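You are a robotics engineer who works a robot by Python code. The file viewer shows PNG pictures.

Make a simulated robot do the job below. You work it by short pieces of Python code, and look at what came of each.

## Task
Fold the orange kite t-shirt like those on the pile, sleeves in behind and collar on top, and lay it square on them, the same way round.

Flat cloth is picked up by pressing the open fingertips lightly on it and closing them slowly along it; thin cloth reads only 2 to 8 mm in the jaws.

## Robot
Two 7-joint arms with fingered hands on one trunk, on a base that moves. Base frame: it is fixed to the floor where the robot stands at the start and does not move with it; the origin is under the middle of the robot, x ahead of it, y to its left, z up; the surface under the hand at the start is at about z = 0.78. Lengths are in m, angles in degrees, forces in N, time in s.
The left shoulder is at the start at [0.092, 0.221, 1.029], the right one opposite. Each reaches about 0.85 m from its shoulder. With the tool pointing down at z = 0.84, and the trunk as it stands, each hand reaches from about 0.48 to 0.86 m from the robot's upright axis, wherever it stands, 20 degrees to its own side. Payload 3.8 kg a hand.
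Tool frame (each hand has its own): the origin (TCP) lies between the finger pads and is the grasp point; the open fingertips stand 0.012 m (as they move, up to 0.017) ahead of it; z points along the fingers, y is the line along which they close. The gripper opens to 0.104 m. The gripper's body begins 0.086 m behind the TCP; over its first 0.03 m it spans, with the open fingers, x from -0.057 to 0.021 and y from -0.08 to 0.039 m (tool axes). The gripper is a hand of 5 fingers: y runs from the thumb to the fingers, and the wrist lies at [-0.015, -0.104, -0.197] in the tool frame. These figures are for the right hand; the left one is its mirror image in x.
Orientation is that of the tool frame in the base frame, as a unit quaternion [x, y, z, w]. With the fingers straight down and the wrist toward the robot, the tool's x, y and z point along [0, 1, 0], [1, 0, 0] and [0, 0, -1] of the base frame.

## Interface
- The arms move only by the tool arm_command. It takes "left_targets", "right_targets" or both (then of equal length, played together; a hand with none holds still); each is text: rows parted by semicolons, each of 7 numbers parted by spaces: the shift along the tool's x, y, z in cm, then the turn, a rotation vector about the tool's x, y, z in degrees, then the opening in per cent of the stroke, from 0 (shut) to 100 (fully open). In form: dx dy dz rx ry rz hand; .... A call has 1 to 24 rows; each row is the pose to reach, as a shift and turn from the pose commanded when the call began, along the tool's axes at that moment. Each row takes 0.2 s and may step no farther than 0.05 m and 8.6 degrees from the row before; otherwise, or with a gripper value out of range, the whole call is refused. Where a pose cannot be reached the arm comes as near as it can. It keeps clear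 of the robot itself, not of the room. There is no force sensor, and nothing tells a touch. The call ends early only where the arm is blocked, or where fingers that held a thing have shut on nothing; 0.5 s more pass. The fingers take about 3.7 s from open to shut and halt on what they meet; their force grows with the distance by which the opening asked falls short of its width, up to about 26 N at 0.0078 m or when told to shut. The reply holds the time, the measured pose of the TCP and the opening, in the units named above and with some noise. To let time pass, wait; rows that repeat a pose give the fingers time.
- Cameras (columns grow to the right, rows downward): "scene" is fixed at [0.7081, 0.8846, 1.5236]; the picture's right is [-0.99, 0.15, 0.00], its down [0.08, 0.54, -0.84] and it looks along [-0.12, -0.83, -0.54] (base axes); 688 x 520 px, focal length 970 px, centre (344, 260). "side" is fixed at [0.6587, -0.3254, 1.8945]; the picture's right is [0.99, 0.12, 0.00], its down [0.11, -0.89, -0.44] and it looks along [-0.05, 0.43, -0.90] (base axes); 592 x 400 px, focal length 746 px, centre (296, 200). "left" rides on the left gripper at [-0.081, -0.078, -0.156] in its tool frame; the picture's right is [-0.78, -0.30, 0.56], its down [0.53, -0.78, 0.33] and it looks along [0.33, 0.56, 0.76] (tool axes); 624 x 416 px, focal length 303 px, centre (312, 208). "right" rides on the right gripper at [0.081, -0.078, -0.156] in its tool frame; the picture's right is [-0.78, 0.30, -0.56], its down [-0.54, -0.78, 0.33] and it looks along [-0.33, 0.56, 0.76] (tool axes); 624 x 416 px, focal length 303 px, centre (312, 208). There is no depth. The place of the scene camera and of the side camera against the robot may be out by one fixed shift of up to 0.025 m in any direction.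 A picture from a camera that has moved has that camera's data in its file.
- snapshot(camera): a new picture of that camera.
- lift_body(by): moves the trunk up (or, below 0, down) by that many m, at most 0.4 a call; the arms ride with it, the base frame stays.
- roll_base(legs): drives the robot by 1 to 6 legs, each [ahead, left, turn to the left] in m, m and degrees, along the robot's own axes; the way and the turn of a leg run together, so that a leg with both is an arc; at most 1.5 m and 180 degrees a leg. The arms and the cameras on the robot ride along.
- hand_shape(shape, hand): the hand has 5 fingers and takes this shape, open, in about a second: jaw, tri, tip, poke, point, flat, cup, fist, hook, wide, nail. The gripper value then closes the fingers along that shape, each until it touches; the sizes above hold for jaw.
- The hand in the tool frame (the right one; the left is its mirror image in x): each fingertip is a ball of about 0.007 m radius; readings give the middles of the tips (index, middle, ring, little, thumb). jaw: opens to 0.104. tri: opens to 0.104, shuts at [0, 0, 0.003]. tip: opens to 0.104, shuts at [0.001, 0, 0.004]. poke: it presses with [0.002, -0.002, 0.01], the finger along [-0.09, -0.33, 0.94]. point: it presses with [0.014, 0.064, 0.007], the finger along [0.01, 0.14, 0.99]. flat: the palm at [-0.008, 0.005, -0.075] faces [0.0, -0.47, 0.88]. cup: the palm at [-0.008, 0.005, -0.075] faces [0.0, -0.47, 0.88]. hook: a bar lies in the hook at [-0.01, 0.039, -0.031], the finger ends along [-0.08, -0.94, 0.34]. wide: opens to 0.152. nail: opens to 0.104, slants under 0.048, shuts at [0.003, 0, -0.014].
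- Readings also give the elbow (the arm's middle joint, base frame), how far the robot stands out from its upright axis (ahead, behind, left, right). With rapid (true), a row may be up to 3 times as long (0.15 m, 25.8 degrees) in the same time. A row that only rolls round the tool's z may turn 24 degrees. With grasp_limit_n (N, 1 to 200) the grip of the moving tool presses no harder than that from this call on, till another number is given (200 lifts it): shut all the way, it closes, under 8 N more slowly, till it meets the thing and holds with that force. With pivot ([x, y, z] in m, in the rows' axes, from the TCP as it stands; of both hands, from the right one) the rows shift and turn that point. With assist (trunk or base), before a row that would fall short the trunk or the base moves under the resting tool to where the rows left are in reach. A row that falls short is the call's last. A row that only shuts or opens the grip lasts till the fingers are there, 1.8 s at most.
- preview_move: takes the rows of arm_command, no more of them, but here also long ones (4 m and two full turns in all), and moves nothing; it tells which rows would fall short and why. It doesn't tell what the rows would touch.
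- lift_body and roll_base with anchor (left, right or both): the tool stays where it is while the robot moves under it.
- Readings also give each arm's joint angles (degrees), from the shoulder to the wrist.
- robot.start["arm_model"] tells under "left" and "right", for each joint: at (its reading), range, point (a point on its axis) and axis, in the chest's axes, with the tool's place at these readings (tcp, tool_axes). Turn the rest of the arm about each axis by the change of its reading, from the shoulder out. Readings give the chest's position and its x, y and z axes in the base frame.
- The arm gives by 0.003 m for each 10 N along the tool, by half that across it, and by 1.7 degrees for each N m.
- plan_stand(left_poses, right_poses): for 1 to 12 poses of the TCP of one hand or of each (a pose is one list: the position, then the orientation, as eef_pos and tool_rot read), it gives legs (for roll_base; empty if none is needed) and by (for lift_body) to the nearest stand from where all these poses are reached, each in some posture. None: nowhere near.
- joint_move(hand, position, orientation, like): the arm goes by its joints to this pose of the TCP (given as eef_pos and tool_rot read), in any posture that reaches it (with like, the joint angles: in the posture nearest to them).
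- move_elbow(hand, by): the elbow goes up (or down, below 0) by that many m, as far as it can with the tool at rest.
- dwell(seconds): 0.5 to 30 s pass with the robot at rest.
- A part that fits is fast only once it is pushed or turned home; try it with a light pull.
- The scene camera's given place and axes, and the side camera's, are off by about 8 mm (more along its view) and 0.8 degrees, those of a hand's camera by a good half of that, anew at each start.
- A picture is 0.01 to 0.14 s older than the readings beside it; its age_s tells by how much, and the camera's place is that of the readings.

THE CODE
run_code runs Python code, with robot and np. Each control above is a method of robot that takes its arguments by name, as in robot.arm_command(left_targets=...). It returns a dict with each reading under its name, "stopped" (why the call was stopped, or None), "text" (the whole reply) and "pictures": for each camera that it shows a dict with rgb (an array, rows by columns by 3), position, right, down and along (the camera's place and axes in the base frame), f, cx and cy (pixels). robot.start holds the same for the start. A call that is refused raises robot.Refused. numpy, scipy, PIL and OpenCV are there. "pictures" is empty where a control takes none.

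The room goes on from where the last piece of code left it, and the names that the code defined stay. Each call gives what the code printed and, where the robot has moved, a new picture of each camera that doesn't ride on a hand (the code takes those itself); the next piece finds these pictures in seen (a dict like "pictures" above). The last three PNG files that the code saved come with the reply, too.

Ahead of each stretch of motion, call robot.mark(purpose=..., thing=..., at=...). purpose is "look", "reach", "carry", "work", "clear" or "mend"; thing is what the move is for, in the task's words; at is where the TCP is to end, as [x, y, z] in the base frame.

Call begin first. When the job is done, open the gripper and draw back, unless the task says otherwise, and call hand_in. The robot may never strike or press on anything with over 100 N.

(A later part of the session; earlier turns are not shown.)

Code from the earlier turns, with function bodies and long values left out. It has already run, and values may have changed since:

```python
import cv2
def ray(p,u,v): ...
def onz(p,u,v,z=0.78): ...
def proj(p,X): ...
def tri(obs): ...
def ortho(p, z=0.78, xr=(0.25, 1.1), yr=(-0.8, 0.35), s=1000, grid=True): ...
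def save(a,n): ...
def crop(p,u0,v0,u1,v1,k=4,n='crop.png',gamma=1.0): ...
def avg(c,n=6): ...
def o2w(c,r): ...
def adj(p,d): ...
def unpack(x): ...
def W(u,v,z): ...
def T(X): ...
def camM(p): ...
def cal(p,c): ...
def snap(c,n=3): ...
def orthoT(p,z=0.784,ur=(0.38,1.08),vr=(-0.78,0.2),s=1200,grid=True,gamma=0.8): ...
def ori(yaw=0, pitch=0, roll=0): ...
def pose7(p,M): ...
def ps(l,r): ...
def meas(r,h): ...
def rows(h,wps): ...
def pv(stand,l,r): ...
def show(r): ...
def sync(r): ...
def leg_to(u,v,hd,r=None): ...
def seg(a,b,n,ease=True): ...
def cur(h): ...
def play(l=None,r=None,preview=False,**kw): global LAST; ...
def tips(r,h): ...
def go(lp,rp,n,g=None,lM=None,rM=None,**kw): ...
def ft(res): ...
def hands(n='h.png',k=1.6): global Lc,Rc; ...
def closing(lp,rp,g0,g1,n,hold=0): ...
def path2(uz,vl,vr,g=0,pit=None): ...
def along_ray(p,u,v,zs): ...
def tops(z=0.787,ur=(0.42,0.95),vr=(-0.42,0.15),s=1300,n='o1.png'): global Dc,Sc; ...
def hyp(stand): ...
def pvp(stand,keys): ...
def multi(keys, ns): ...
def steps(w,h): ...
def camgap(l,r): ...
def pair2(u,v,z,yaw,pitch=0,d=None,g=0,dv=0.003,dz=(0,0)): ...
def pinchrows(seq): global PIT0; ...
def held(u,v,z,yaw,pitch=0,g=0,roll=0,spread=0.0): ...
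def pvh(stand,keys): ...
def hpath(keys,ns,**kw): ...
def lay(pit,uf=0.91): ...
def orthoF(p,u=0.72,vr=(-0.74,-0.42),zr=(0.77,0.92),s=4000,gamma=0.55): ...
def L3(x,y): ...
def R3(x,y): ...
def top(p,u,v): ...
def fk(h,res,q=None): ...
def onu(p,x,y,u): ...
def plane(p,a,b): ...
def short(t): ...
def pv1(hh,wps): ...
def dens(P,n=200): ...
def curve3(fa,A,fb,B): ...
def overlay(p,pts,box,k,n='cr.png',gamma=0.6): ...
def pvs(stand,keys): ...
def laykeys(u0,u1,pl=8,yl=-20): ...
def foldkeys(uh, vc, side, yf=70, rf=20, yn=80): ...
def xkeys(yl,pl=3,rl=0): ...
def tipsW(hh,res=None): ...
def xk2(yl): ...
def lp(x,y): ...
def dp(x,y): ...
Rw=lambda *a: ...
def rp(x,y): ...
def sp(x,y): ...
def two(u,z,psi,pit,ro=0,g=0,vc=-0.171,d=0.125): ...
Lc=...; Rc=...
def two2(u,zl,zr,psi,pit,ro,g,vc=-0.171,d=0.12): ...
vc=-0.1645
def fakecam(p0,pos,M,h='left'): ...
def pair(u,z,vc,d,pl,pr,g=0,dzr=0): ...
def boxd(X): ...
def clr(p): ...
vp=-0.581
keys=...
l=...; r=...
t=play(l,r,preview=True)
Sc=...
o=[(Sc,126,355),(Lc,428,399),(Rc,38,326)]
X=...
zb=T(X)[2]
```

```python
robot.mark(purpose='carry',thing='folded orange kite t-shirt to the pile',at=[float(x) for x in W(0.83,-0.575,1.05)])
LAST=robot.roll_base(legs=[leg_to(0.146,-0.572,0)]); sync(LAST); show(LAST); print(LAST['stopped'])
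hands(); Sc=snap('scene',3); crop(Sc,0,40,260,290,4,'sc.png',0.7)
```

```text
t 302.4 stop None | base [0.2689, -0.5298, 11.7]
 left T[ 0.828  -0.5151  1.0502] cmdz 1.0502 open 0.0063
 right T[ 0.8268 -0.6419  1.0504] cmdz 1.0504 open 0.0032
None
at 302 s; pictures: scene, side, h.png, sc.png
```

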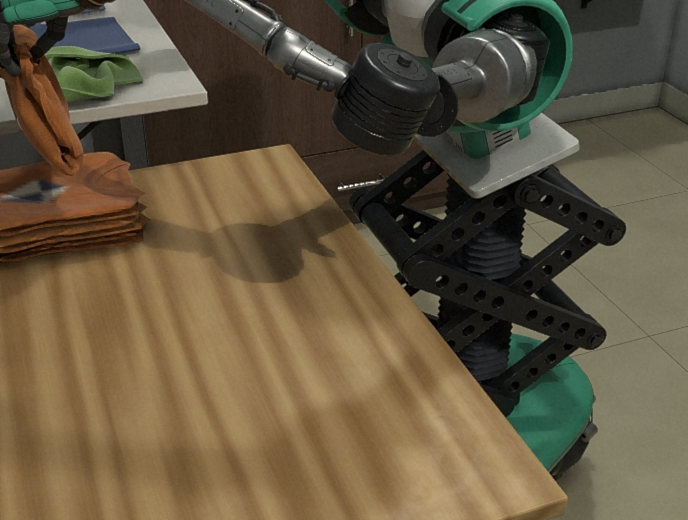

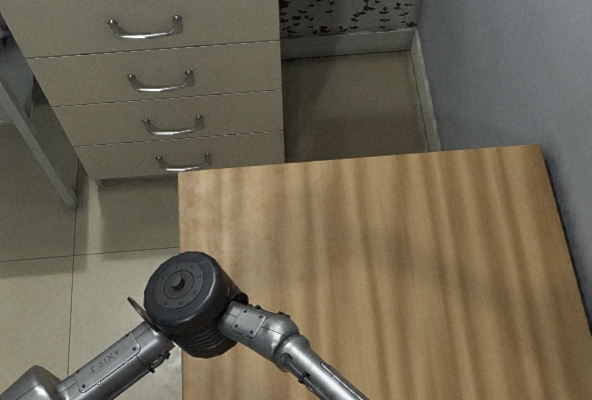

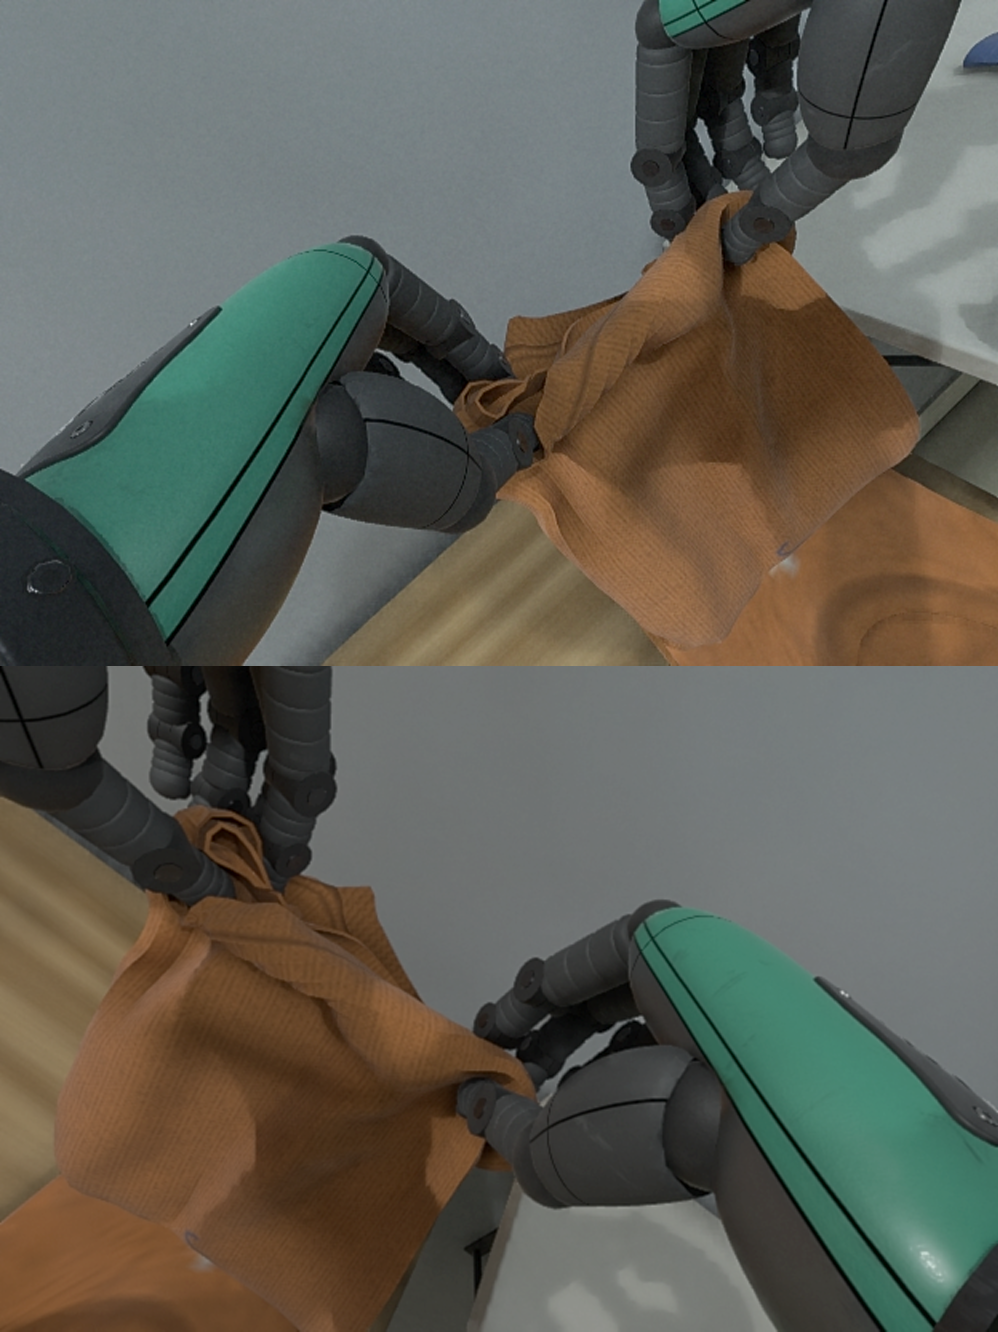

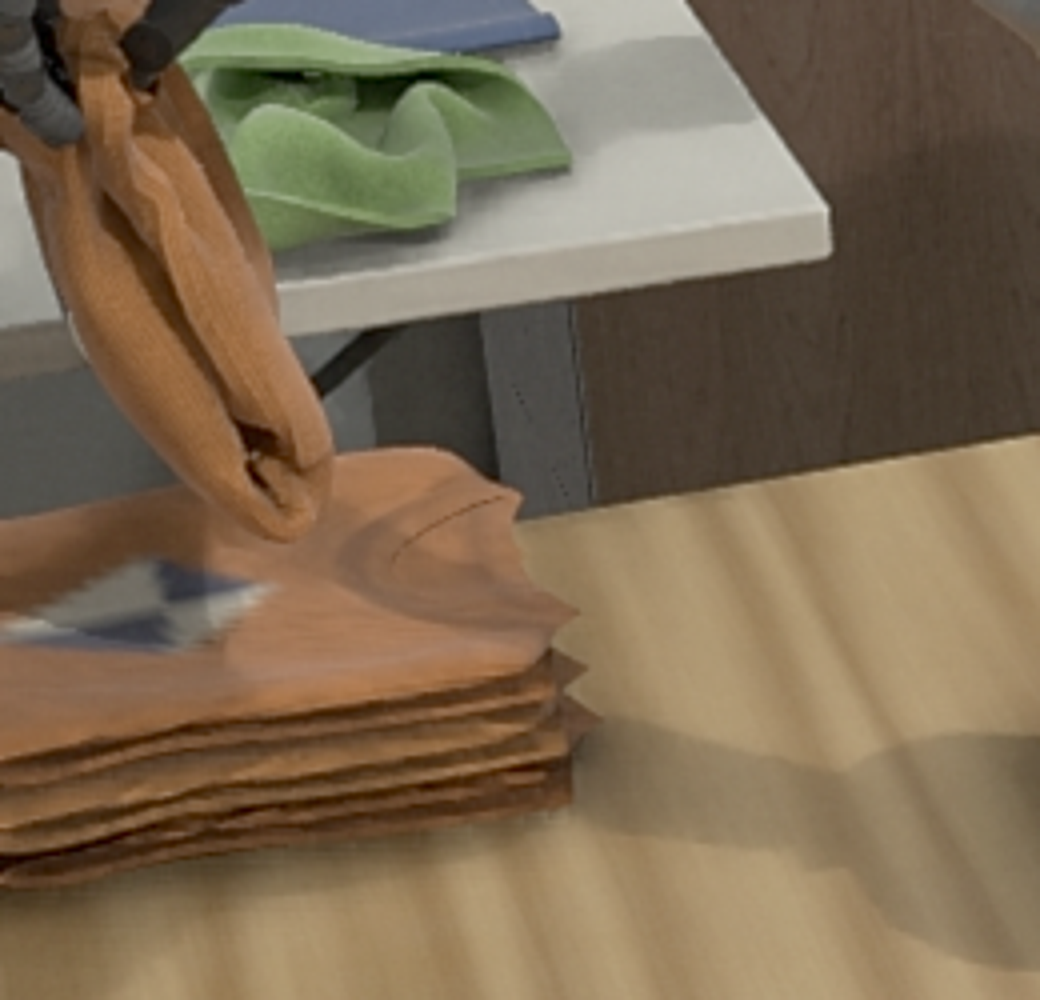

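```python
Lc,Rc,Sc=snap('left',3),snap('right',3),snap('scene',3)
pile=[W(0.698,-0.488,0.833),W(0.698,-0.673,0.833),W(0.92,-0.673,0.833),W(0.92,-0.488,0.833)]
def drawpoly(p,pts,box,k,name,gamma=0.7,extra=[]):
    x0,y0,x1,y1=box; a=(255*(p['rgb'][y0:y1,x0:x1]/255.)**gamma).astype(np.uint8)
    a=cv2.resize(a,None,fx=k,fy=k,interpolation=cv2.INTER_CUBIC).copy()
    q=[]
    for i in range(len(pts)):
        for s in np.linspace(0,1,40):
            X=pts[i]*(1-s)+pts[(i+1)%len(pts)]*s
            if (X-p['position'])@p['along']>0.02:
                c=(proj(p,X)-[x0,y0])*k; cv2.circle(a,(int(c[0]),int(c[1])),1,(0,255,255),-1)
    for X in extra:
        c=(proj(p,X)-[x0,y0])*k; cv2.circle(a,(int(c[0]),int(c[1])),4,(255,0,255),-1)
    if name: save(a,name)
    return a
drawpoly(Lc,pile,(360,200,624,416),4,'a.png'); drawpoly(Rc,pile,(0,220,320,416),4,'b.png'); drawpoly(Sc,pile,(0,100,200,280),5,'c.png')
```

```text
at 302 s; pictures: a.png, b.png, c.png
```

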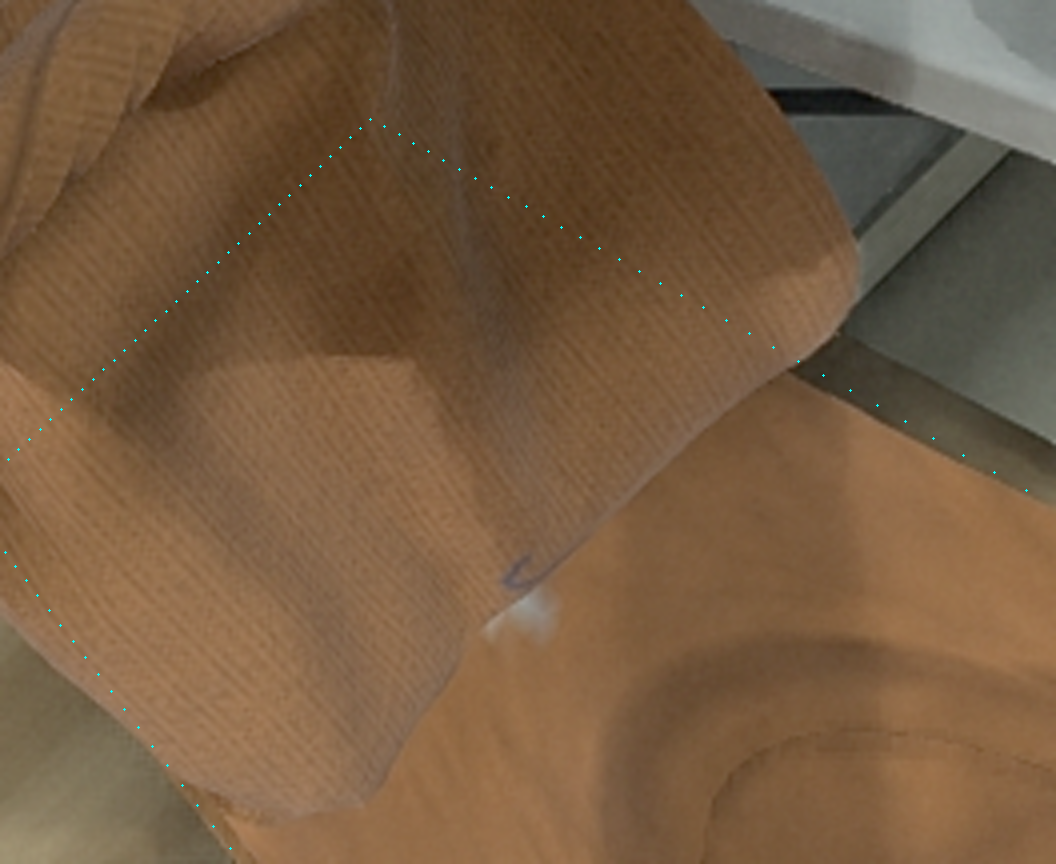

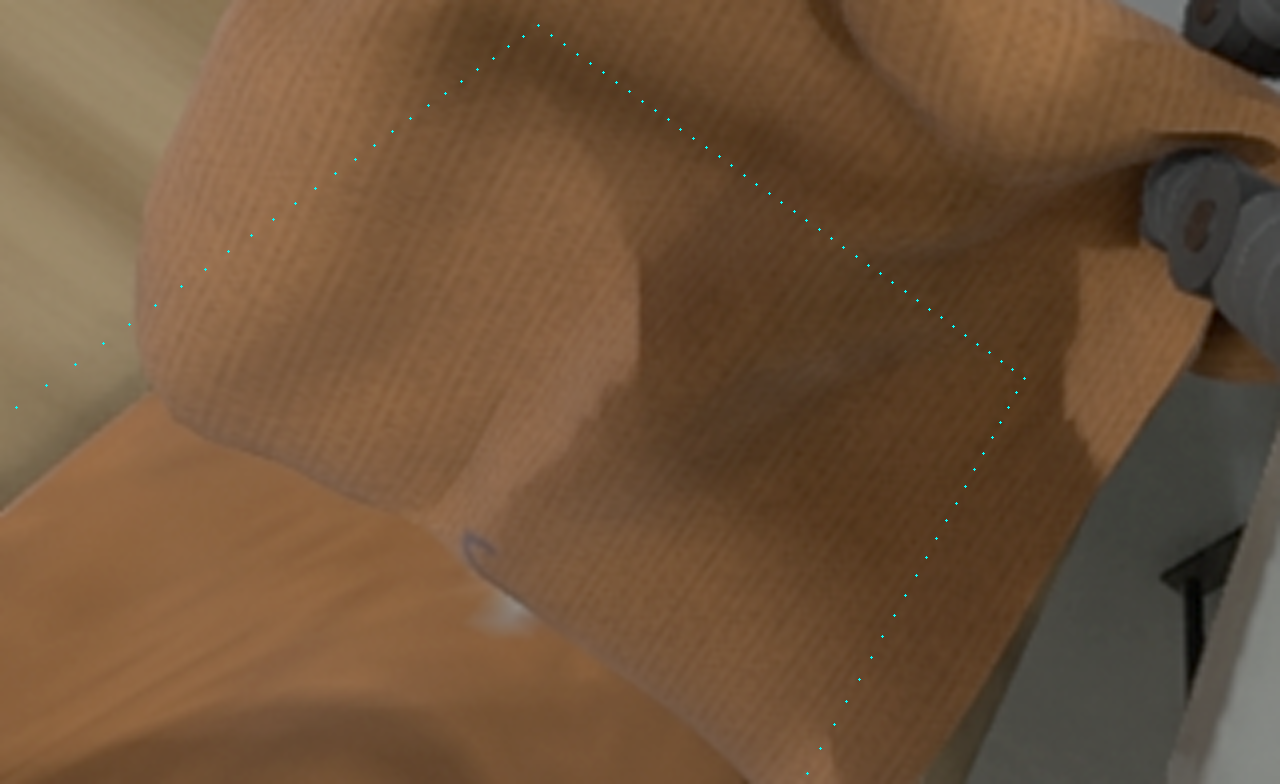

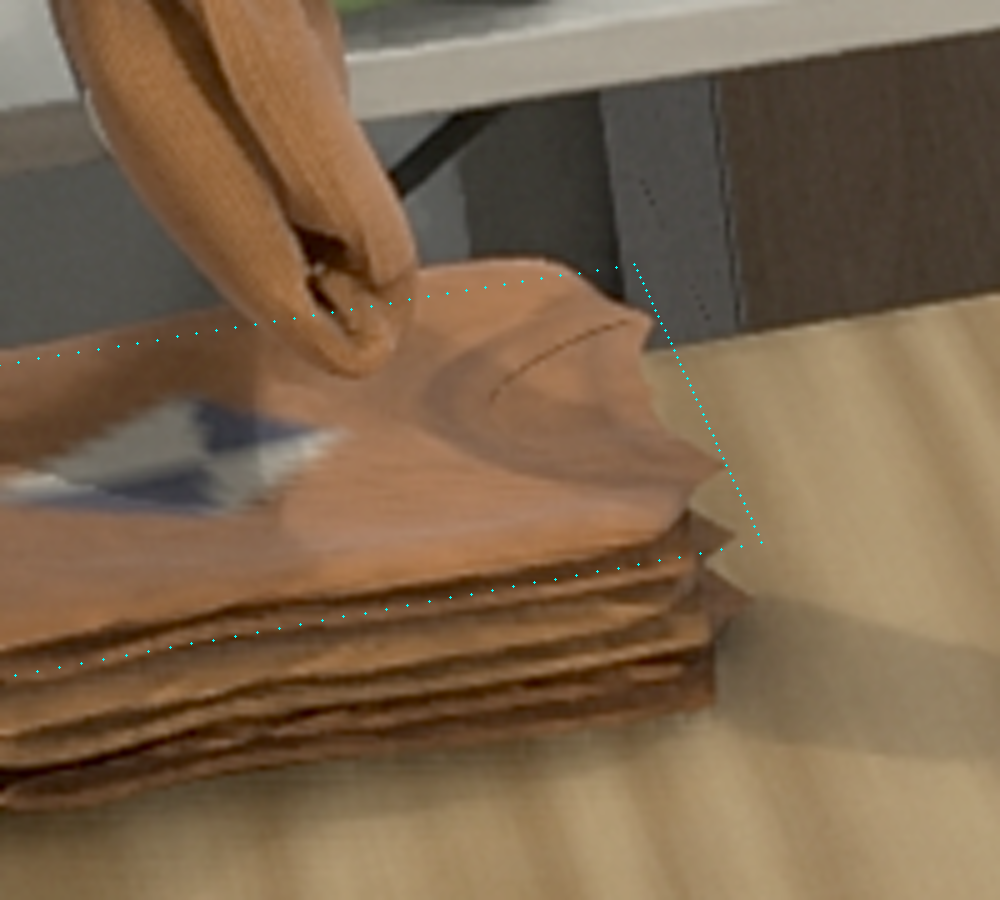

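```python
X,e=tri([(Lc,487,344.5),(Rc,117.5,356)]); print('tail mark',np.round(T(X),4),e)
X,e=tri([(Lc,495,358),(Rc,124,377)]); print('pile kite top',np.round(T(X),4),e)
X,e=tri([(Lc,495,358),(Rc,124,377),(Sc,69,186.5)]); print('pile kite top',np.round(T(X),4),e)
for z in (0.875,0.885,0.895):
    print(z,'L corner',np.round(T(onz(Lc,425,404,z)),3),np.round(T(onz(Rc,36,315,z)),3),np.round(T(onz(Sc,71,174,z)),3),'R corner',np.round(T(onz(Lc,574,272,z)),3),np.round(T(onz(Rc,231,415,z)),3))
for z in (0.83,0.837):
    print(z,'pile R edge',np.round(T(onz(Lc,560,295,z)),3),np.round(T(onz(Lc,623,328,z)),3),'L edge',np.round(T(onz(Lc,423,415,z)),3),np.round(T(onz(Rc,1,348,z)),3),np.round(T(onz(Rc,37,319,z)),3))
    print('  scene edges',[np.round(T(onz(Sc,x/5,100+y/5,z)),3) for x,y in ((5,640),(300,592),(650,535),(5,352),(500,258))])
```

```text
tail mark [ 0.7914 -0.5786  0.8621] [array([-1. , -0.8]), array([-0.9,  1.1])]
pile kite top [ 0.8114 -0.592   0.7528] [array([-1.3, -1.1]), array([-1.1,  1.5])]
pile kite top [ 0.792  -0.5873  0.8329] [array([ 1.6, -9.9]), array([-4.9, -4.9]), array([3.9, 1.7])]
0.875 L corner [ 0.787 -0.501  0.875] [ 0.781 -0.512  0.875] [ 0.794 -0.549  0.875] R corner [ 0.779 -0.677  0.875] [ 0.798 -0.688  0.875]
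0.885 L corner [ 0.784 -0.502  0.885] [ 0.779 -0.515  0.885] [ 0.796 -0.529  0.885] R corner [ 0.776 -0.672  0.885] [ 0.795 -0.685  0.885]
0.895 L corner [ 0.781 -0.502  0.895] [ 0.776 -0.518  0.895] [ 0.797 -0.509  0.895] R corner [ 0.773 -0.667  0.895] [ 0.792 -0.682  0.895]
0.83 pile R edge [ 0.787 -0.67   0.83 ] [ 0.739 -0.673  0.83 ] L edge [ 0.796 -0.49   0.83 ] [ 0.764 -0.503  0.83 ] [ 0.792 -0.502  0.83 ]
  scene edges [array([ 0.898, -0.513,  0.83 ]), array([ 0.821, -0.511,  0.83 ]), array([ 0.725, -0.509,  0.83 ]), array([ 0.883, -0.687,  0.83 ]), array([ 0.735, -0.698,  0.83 ])]
0.837 pile R edge [ 0.785 -0.667  0.837] [ 0.738 -0.67   0.837] L edge [ 0.794 -0.491  0.837] [ 0.762 -0.505  0.837] [ 0.79  -0.504  0.837]
  scene edges [array([ 0.898, -0.501,  0.837]), array([ 0.821, -0.499,  0.837]), array([ 0.727, -0.496,  0.837]), array([ 0.883, -0.673,  0.837]), array([ 0.737, -0.684,  0.837])]
at 302 s; pictures: none, as the robot has not moved
```

```python
vp=-0.580
robot.mark(purpose='carry',thing='folded orange kite t-shirt onto the pile',at=[float(x) for x in W(0.75,vp,0.853)])
l,r=multi([pair(0.875,1.03,vp,0.126,(-20,42,9),(7,42,-2))],[7])
print(camgap(l,r))
t=play(l,r,preview=True)
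if 'every row' in t:
    res=play(l,r)
    hands(); Sc=snap('scene',3); drawpoly(Sc,pile,(0,40,200,280),4,'c.png',extra=[W(u_,-0.505,0.86) for u_ in (0.84,0.86,0.88)])
```

```text
0.07728414586258751
every row is in reach
t 304.5 stop None | base [0.2689, -0.5298, 11.7]
 left T[ 0.8747 -0.516   1.0296] cmdz 1.0300 open 0.0063
 right T[ 0.8751 -0.6424  1.0297] cmdz 1.0300 open 0.0028
at 306 s; pictures: scene, side, h.png, c.png
```

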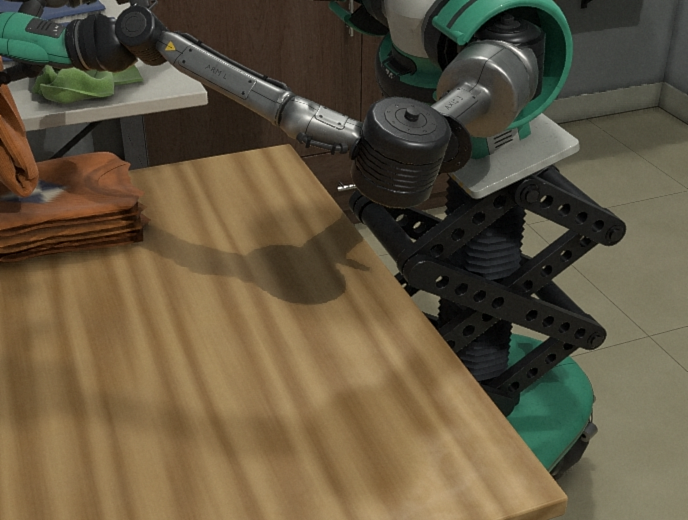

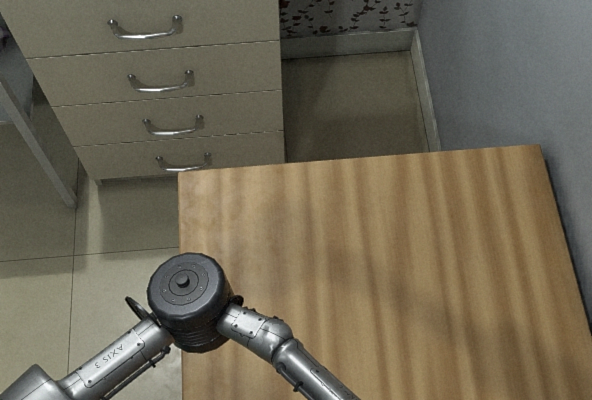

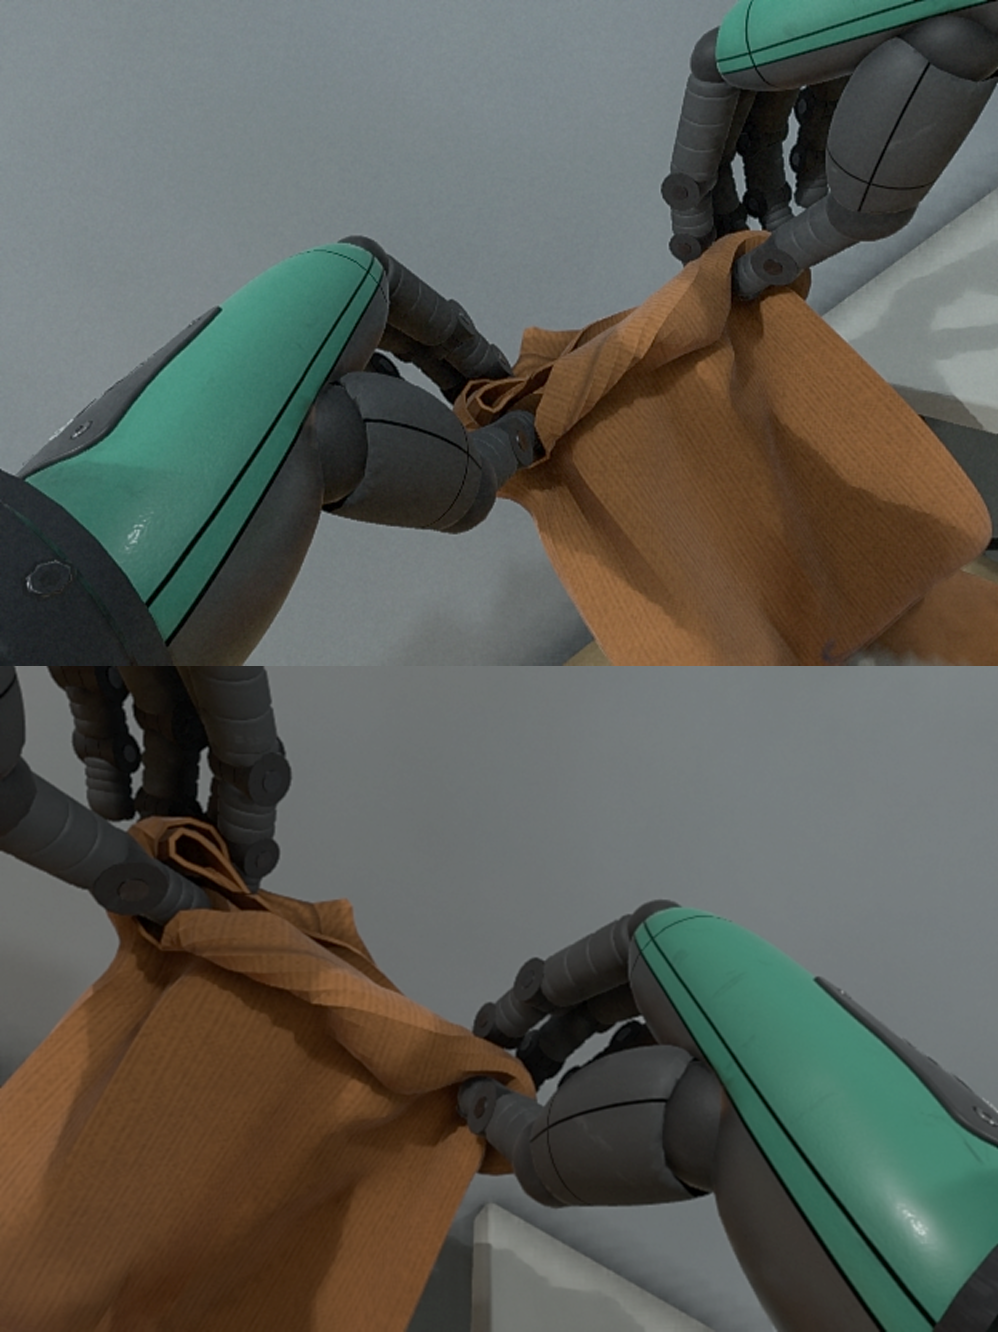

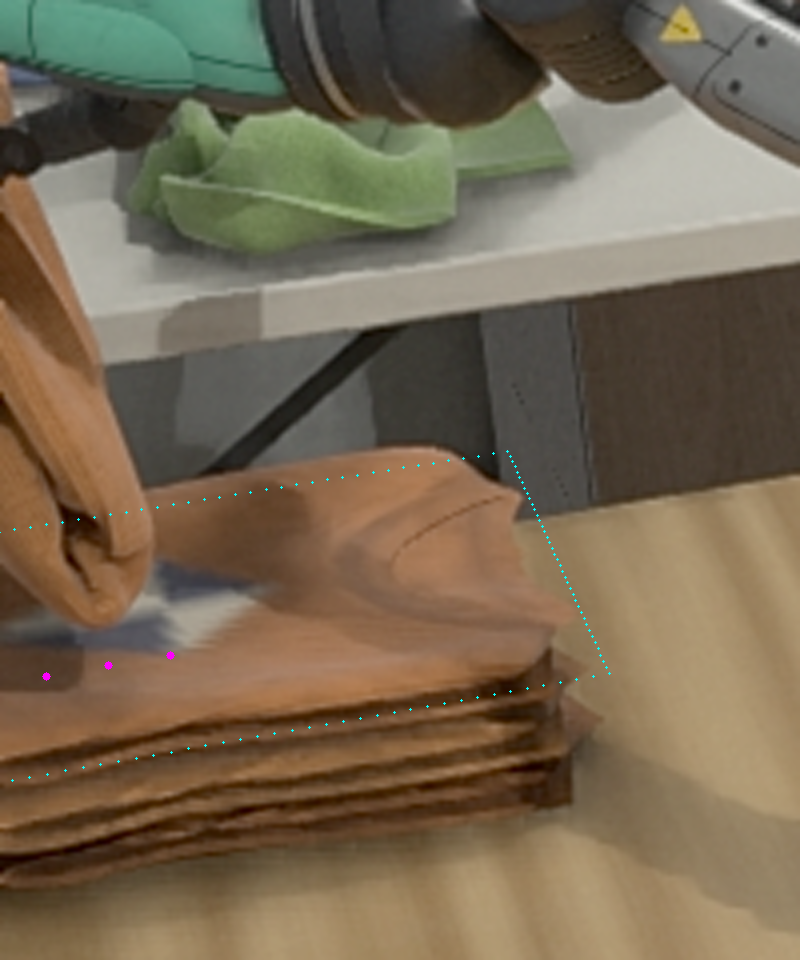

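```python
pl,pr=(-20,46,9),(4,46,-1)
l,r=multi([pair(0.932,1.015,vp,0.126,(-20,45,9),(6,45,-2)),pair(0.922,0.993,vp,0.126,pl,pr),pair(0.87,0.982,vp,0.126,pl,pr),pair(0.82,0.955,vp,0.126,pl,pr)],[6,4,4,4])
print(camgap(l,r))
t=play(l,r,preview=True)
if 'every row' in t:
    res=play(l,r)
    hands(); Sc=snap('scene',3); drawpoly(Sc,pile,(0,40,200,280),4,'c.png')
```

```text
0.0679980845658744
every row is in reach
t 309.6 stop None | base [0.2689, -0.5298, 11.7]
 left T[ 0.8194 -0.5166  0.9549] cmdz 0.9550 open 0.0063
 right T[ 0.8192 -0.6422  0.9553] cmdz 0.9550 open 0.0028
at 310 s; pictures: scene, side, h.png, c.png
```

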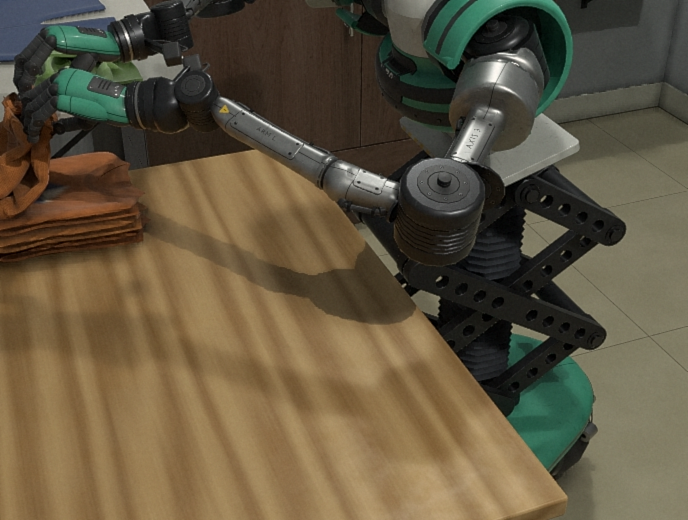

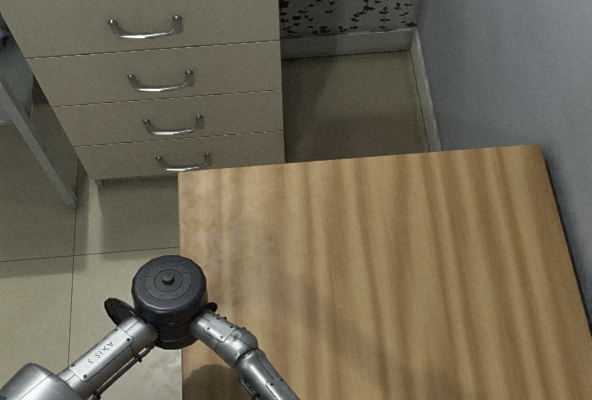

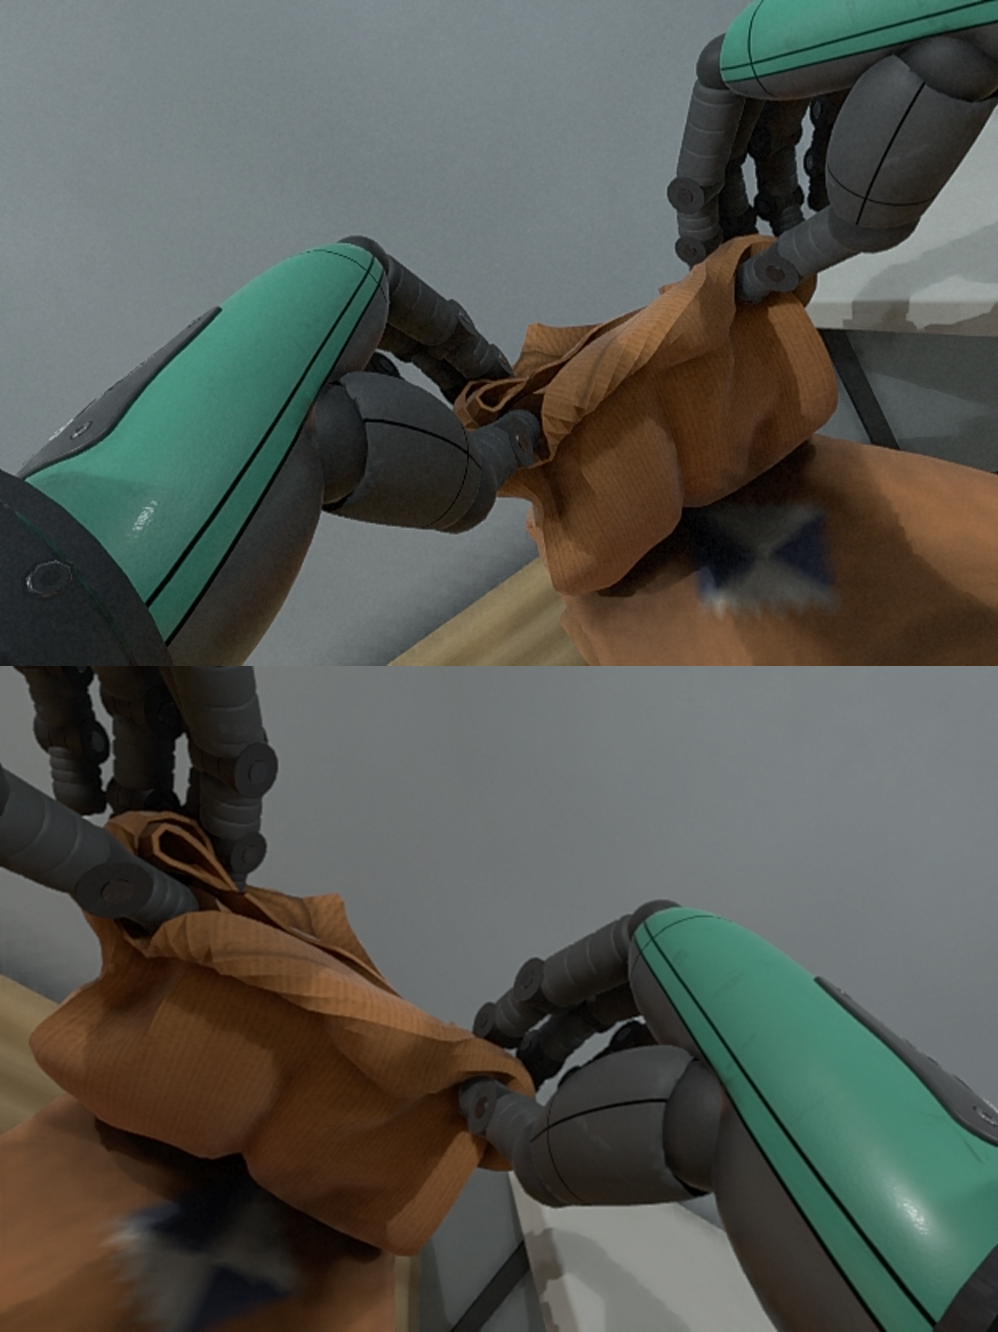

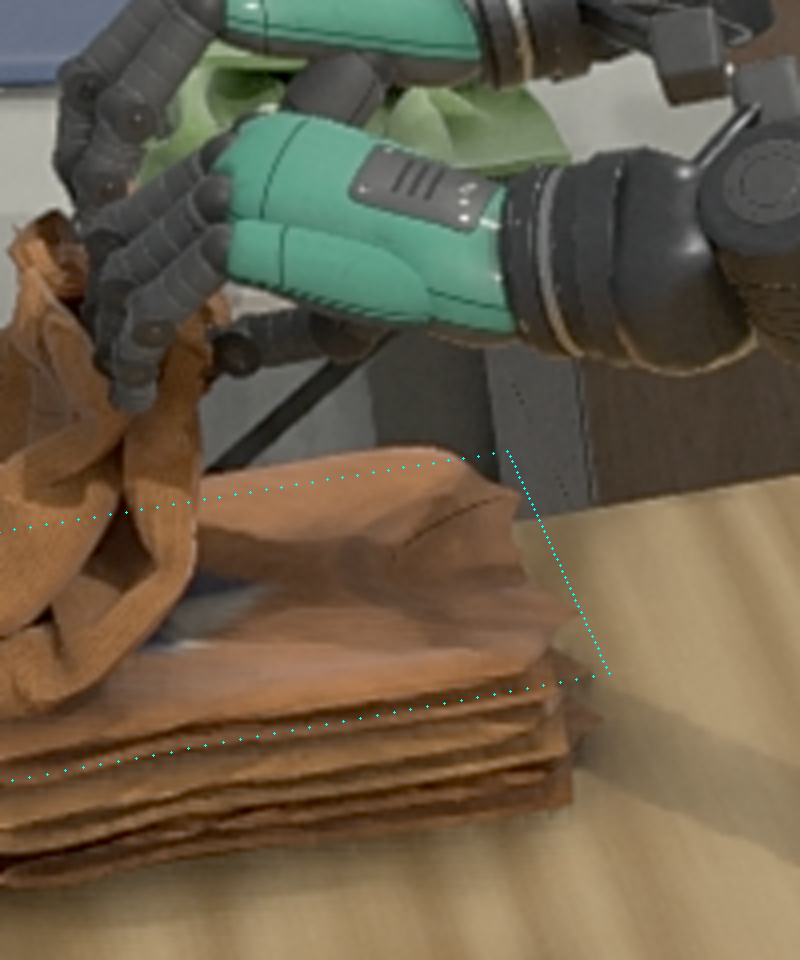

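```python
pl,pr=(-20,50,9),(3,48,0)
l,r=multi([pair(0.782,0.918,vp,0.126,(-20,48,9),(4,47,-1)),pair(0.755,0.872,vp,0.126,pl,pr)],[4,5])
print(camgap(l,r),clr(r[-1]))
t=play(l,r,preview=True)
if 'every row' in t:
    res=play(l,r); ft(res)
    hands(); Sc=snap('scene',3); drawpoly(Sc,pile,(0,80,220,280),5,'c.png')
```

```text
0.06406505427826105 (np.float64(0.038), np.float64(0.034), array([ 0.54 , -0.669,  0.927]))
every row is in reach
t 312.3 stop None | base [0.2689, -0.5298, 11.7]
 left T[ 0.7548 -0.5165  0.8722] cmdz 0.8720 open 0.0063
 right T[ 0.7541 -0.6424  0.8721] cmdz 0.8720 open 0.0028
left [[-0.002, 0.0133, 0.0043], [0.0112, 0.0112, 0.004], [0.0281, 0.005, 0.0012], [0.0435, 0.0075, -0.0124], [-0.0022, -0.0023, 0.0002]] tipz [0.8798 0.8771 0.8725 0.8815 0.8705]
right [[0.0119, 0.0124, 0.0043], [-0.0093, 0.0085, 0.0038], [-0.027, 0.0025, -0.0001], [-0.0425, 0.0051, -0.0118], [0.0053, -0.0019, 0.0005]] tipz [0.8784 0.8759 0.874  0.8837 0.8704]
at 313 s; pictures: scene, side, h.png, c.png
```

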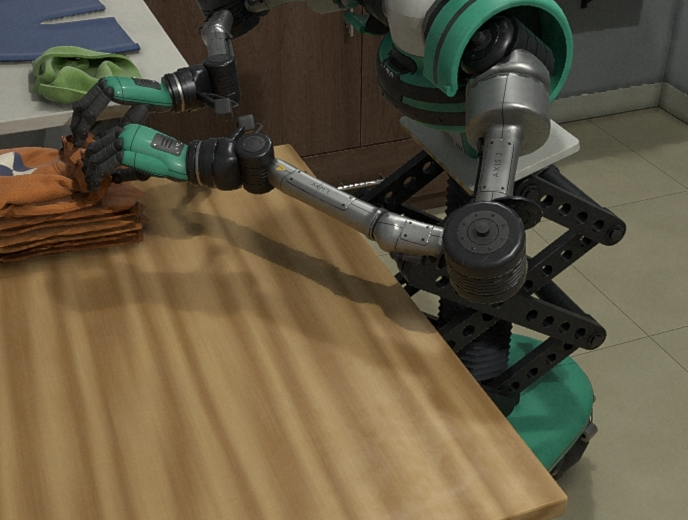

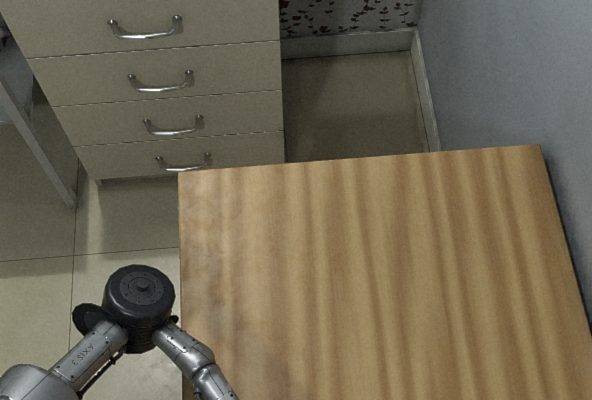

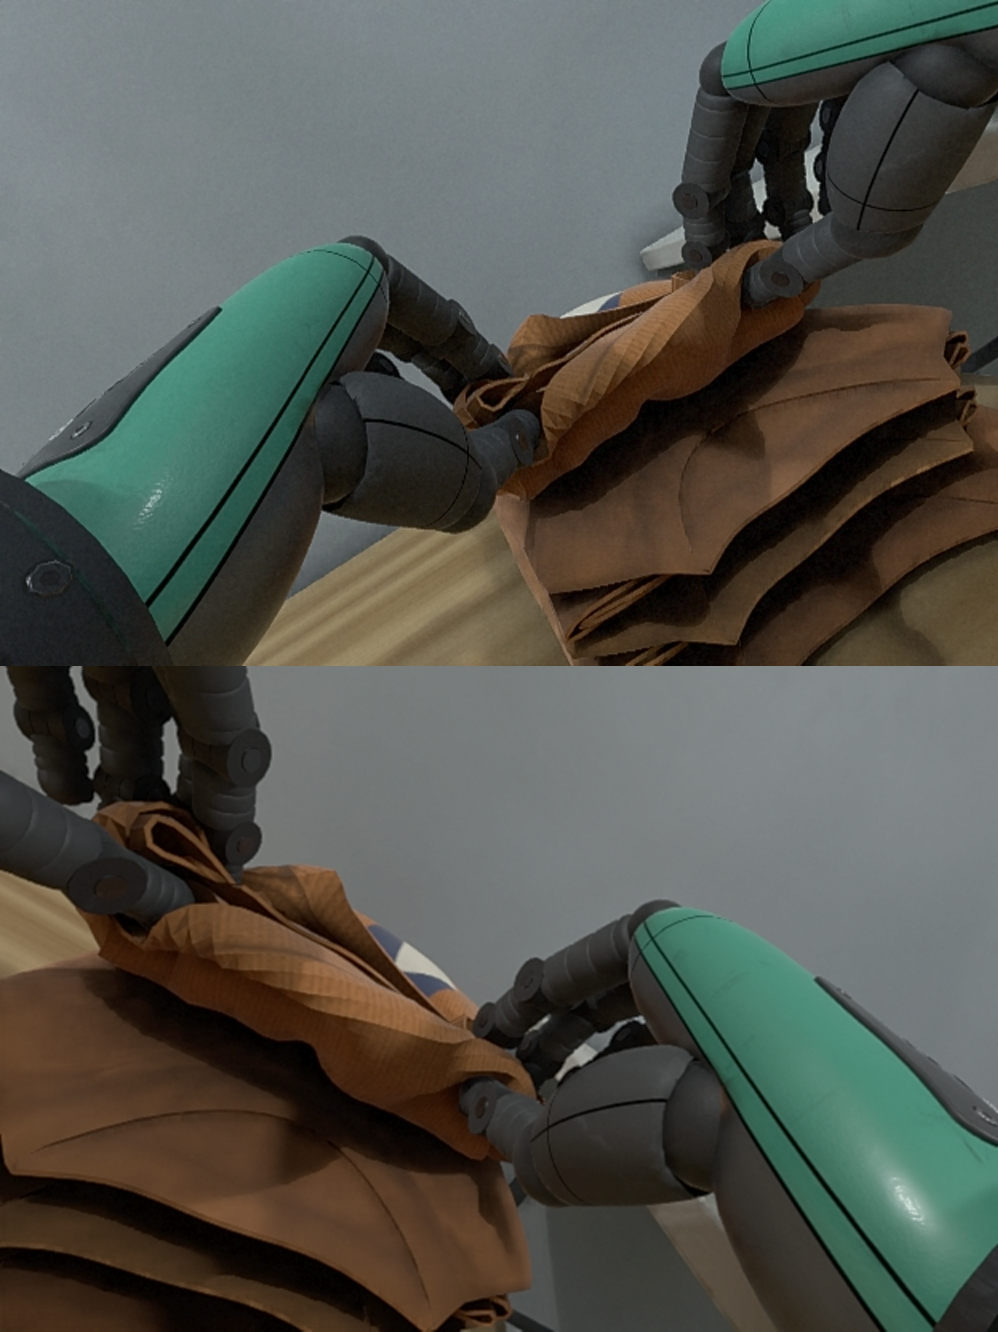

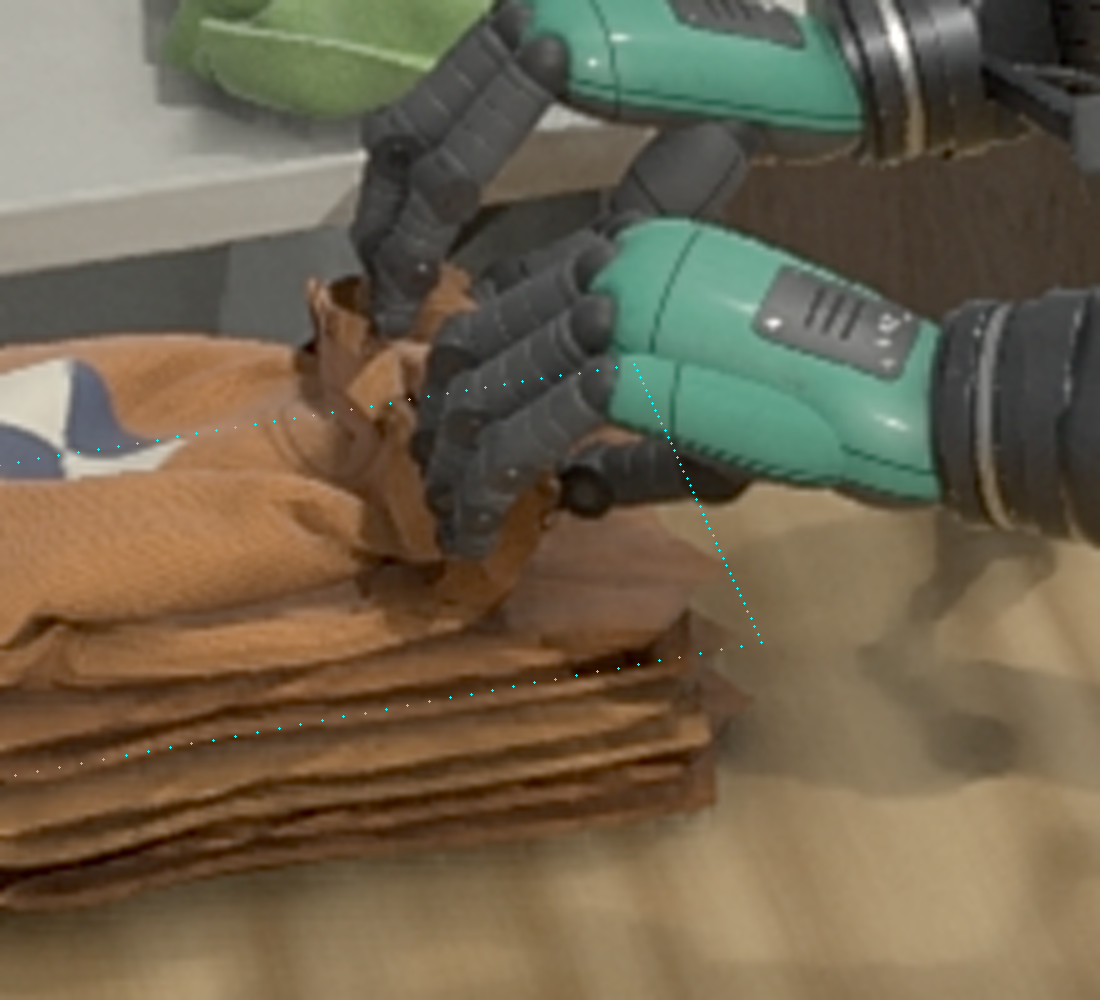

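```python
print('pile kite centre',np.round(T(onz(Sc,41,193.6,0.837)),3),'top',np.round(T(onz(Sc,69,186.5,0.837)),3),'neck',np.round(T(onz(Sc,98,180,0.835)),3))
for z in (0.85,0.86,0.87):
    print(z,'kite centre',np.round(T(onz(Sc,13,172,z)),3),'top',np.round(T(onz(Sc,37.6,168,z)),3),'far edge',np.round(T(onz(Sc,30,147,z)),3),'near edge',np.round(T(onz(Sc,30,201,z)),3),np.round(T(onz(Sc,30,216,z-0.01)),3),'crevice',np.round(T(onz(Sc,9,205,z)),3))
crop(Lc,300,140,480,260,6,'a.png',0.7); crop(Rc,130,100,340,260,5,'b.png',0.7); crop(Sc,0,110,130,240,8,'c.png',0.7)
```

```text
pile kite centre [ 0.837 -0.579  0.837] top [ 0.797 -0.587  0.837] neck [ 0.755 -0.596  0.835]
0.85 kite centre [ 0.868 -0.635  0.85 ] top [ 0.833 -0.635  0.85 ] far edge [ 0.836 -0.71   0.85 ] near edge [ 0.854 -0.538  0.85 ] [ 0.859 -0.514  0.84 ] crevice [ 0.882 -0.537  0.85 ]
0.86 kite centre [ 0.868 -0.614  0.86 ] top [ 0.834 -0.614  0.86 ] far edge [ 0.836 -0.688  0.86 ] near edge [ 0.855 -0.519  0.86 ] [ 0.859 -0.496  0.85 ] crevice [ 0.882 -0.518  0.86 ]
0.87 kite centre [ 0.868 -0.594  0.87 ] top [ 0.835 -0.594  0.87 ] far edge [ 0.837 -0.667  0.87 ] near edge [ 0.855 -0.5    0.87 ] [ 0.859 -0.478  0.86 ] crevice [ 0.882 -0.499  0.87 ]
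at 313 s; pictures: a.png, b.png, c.png
```

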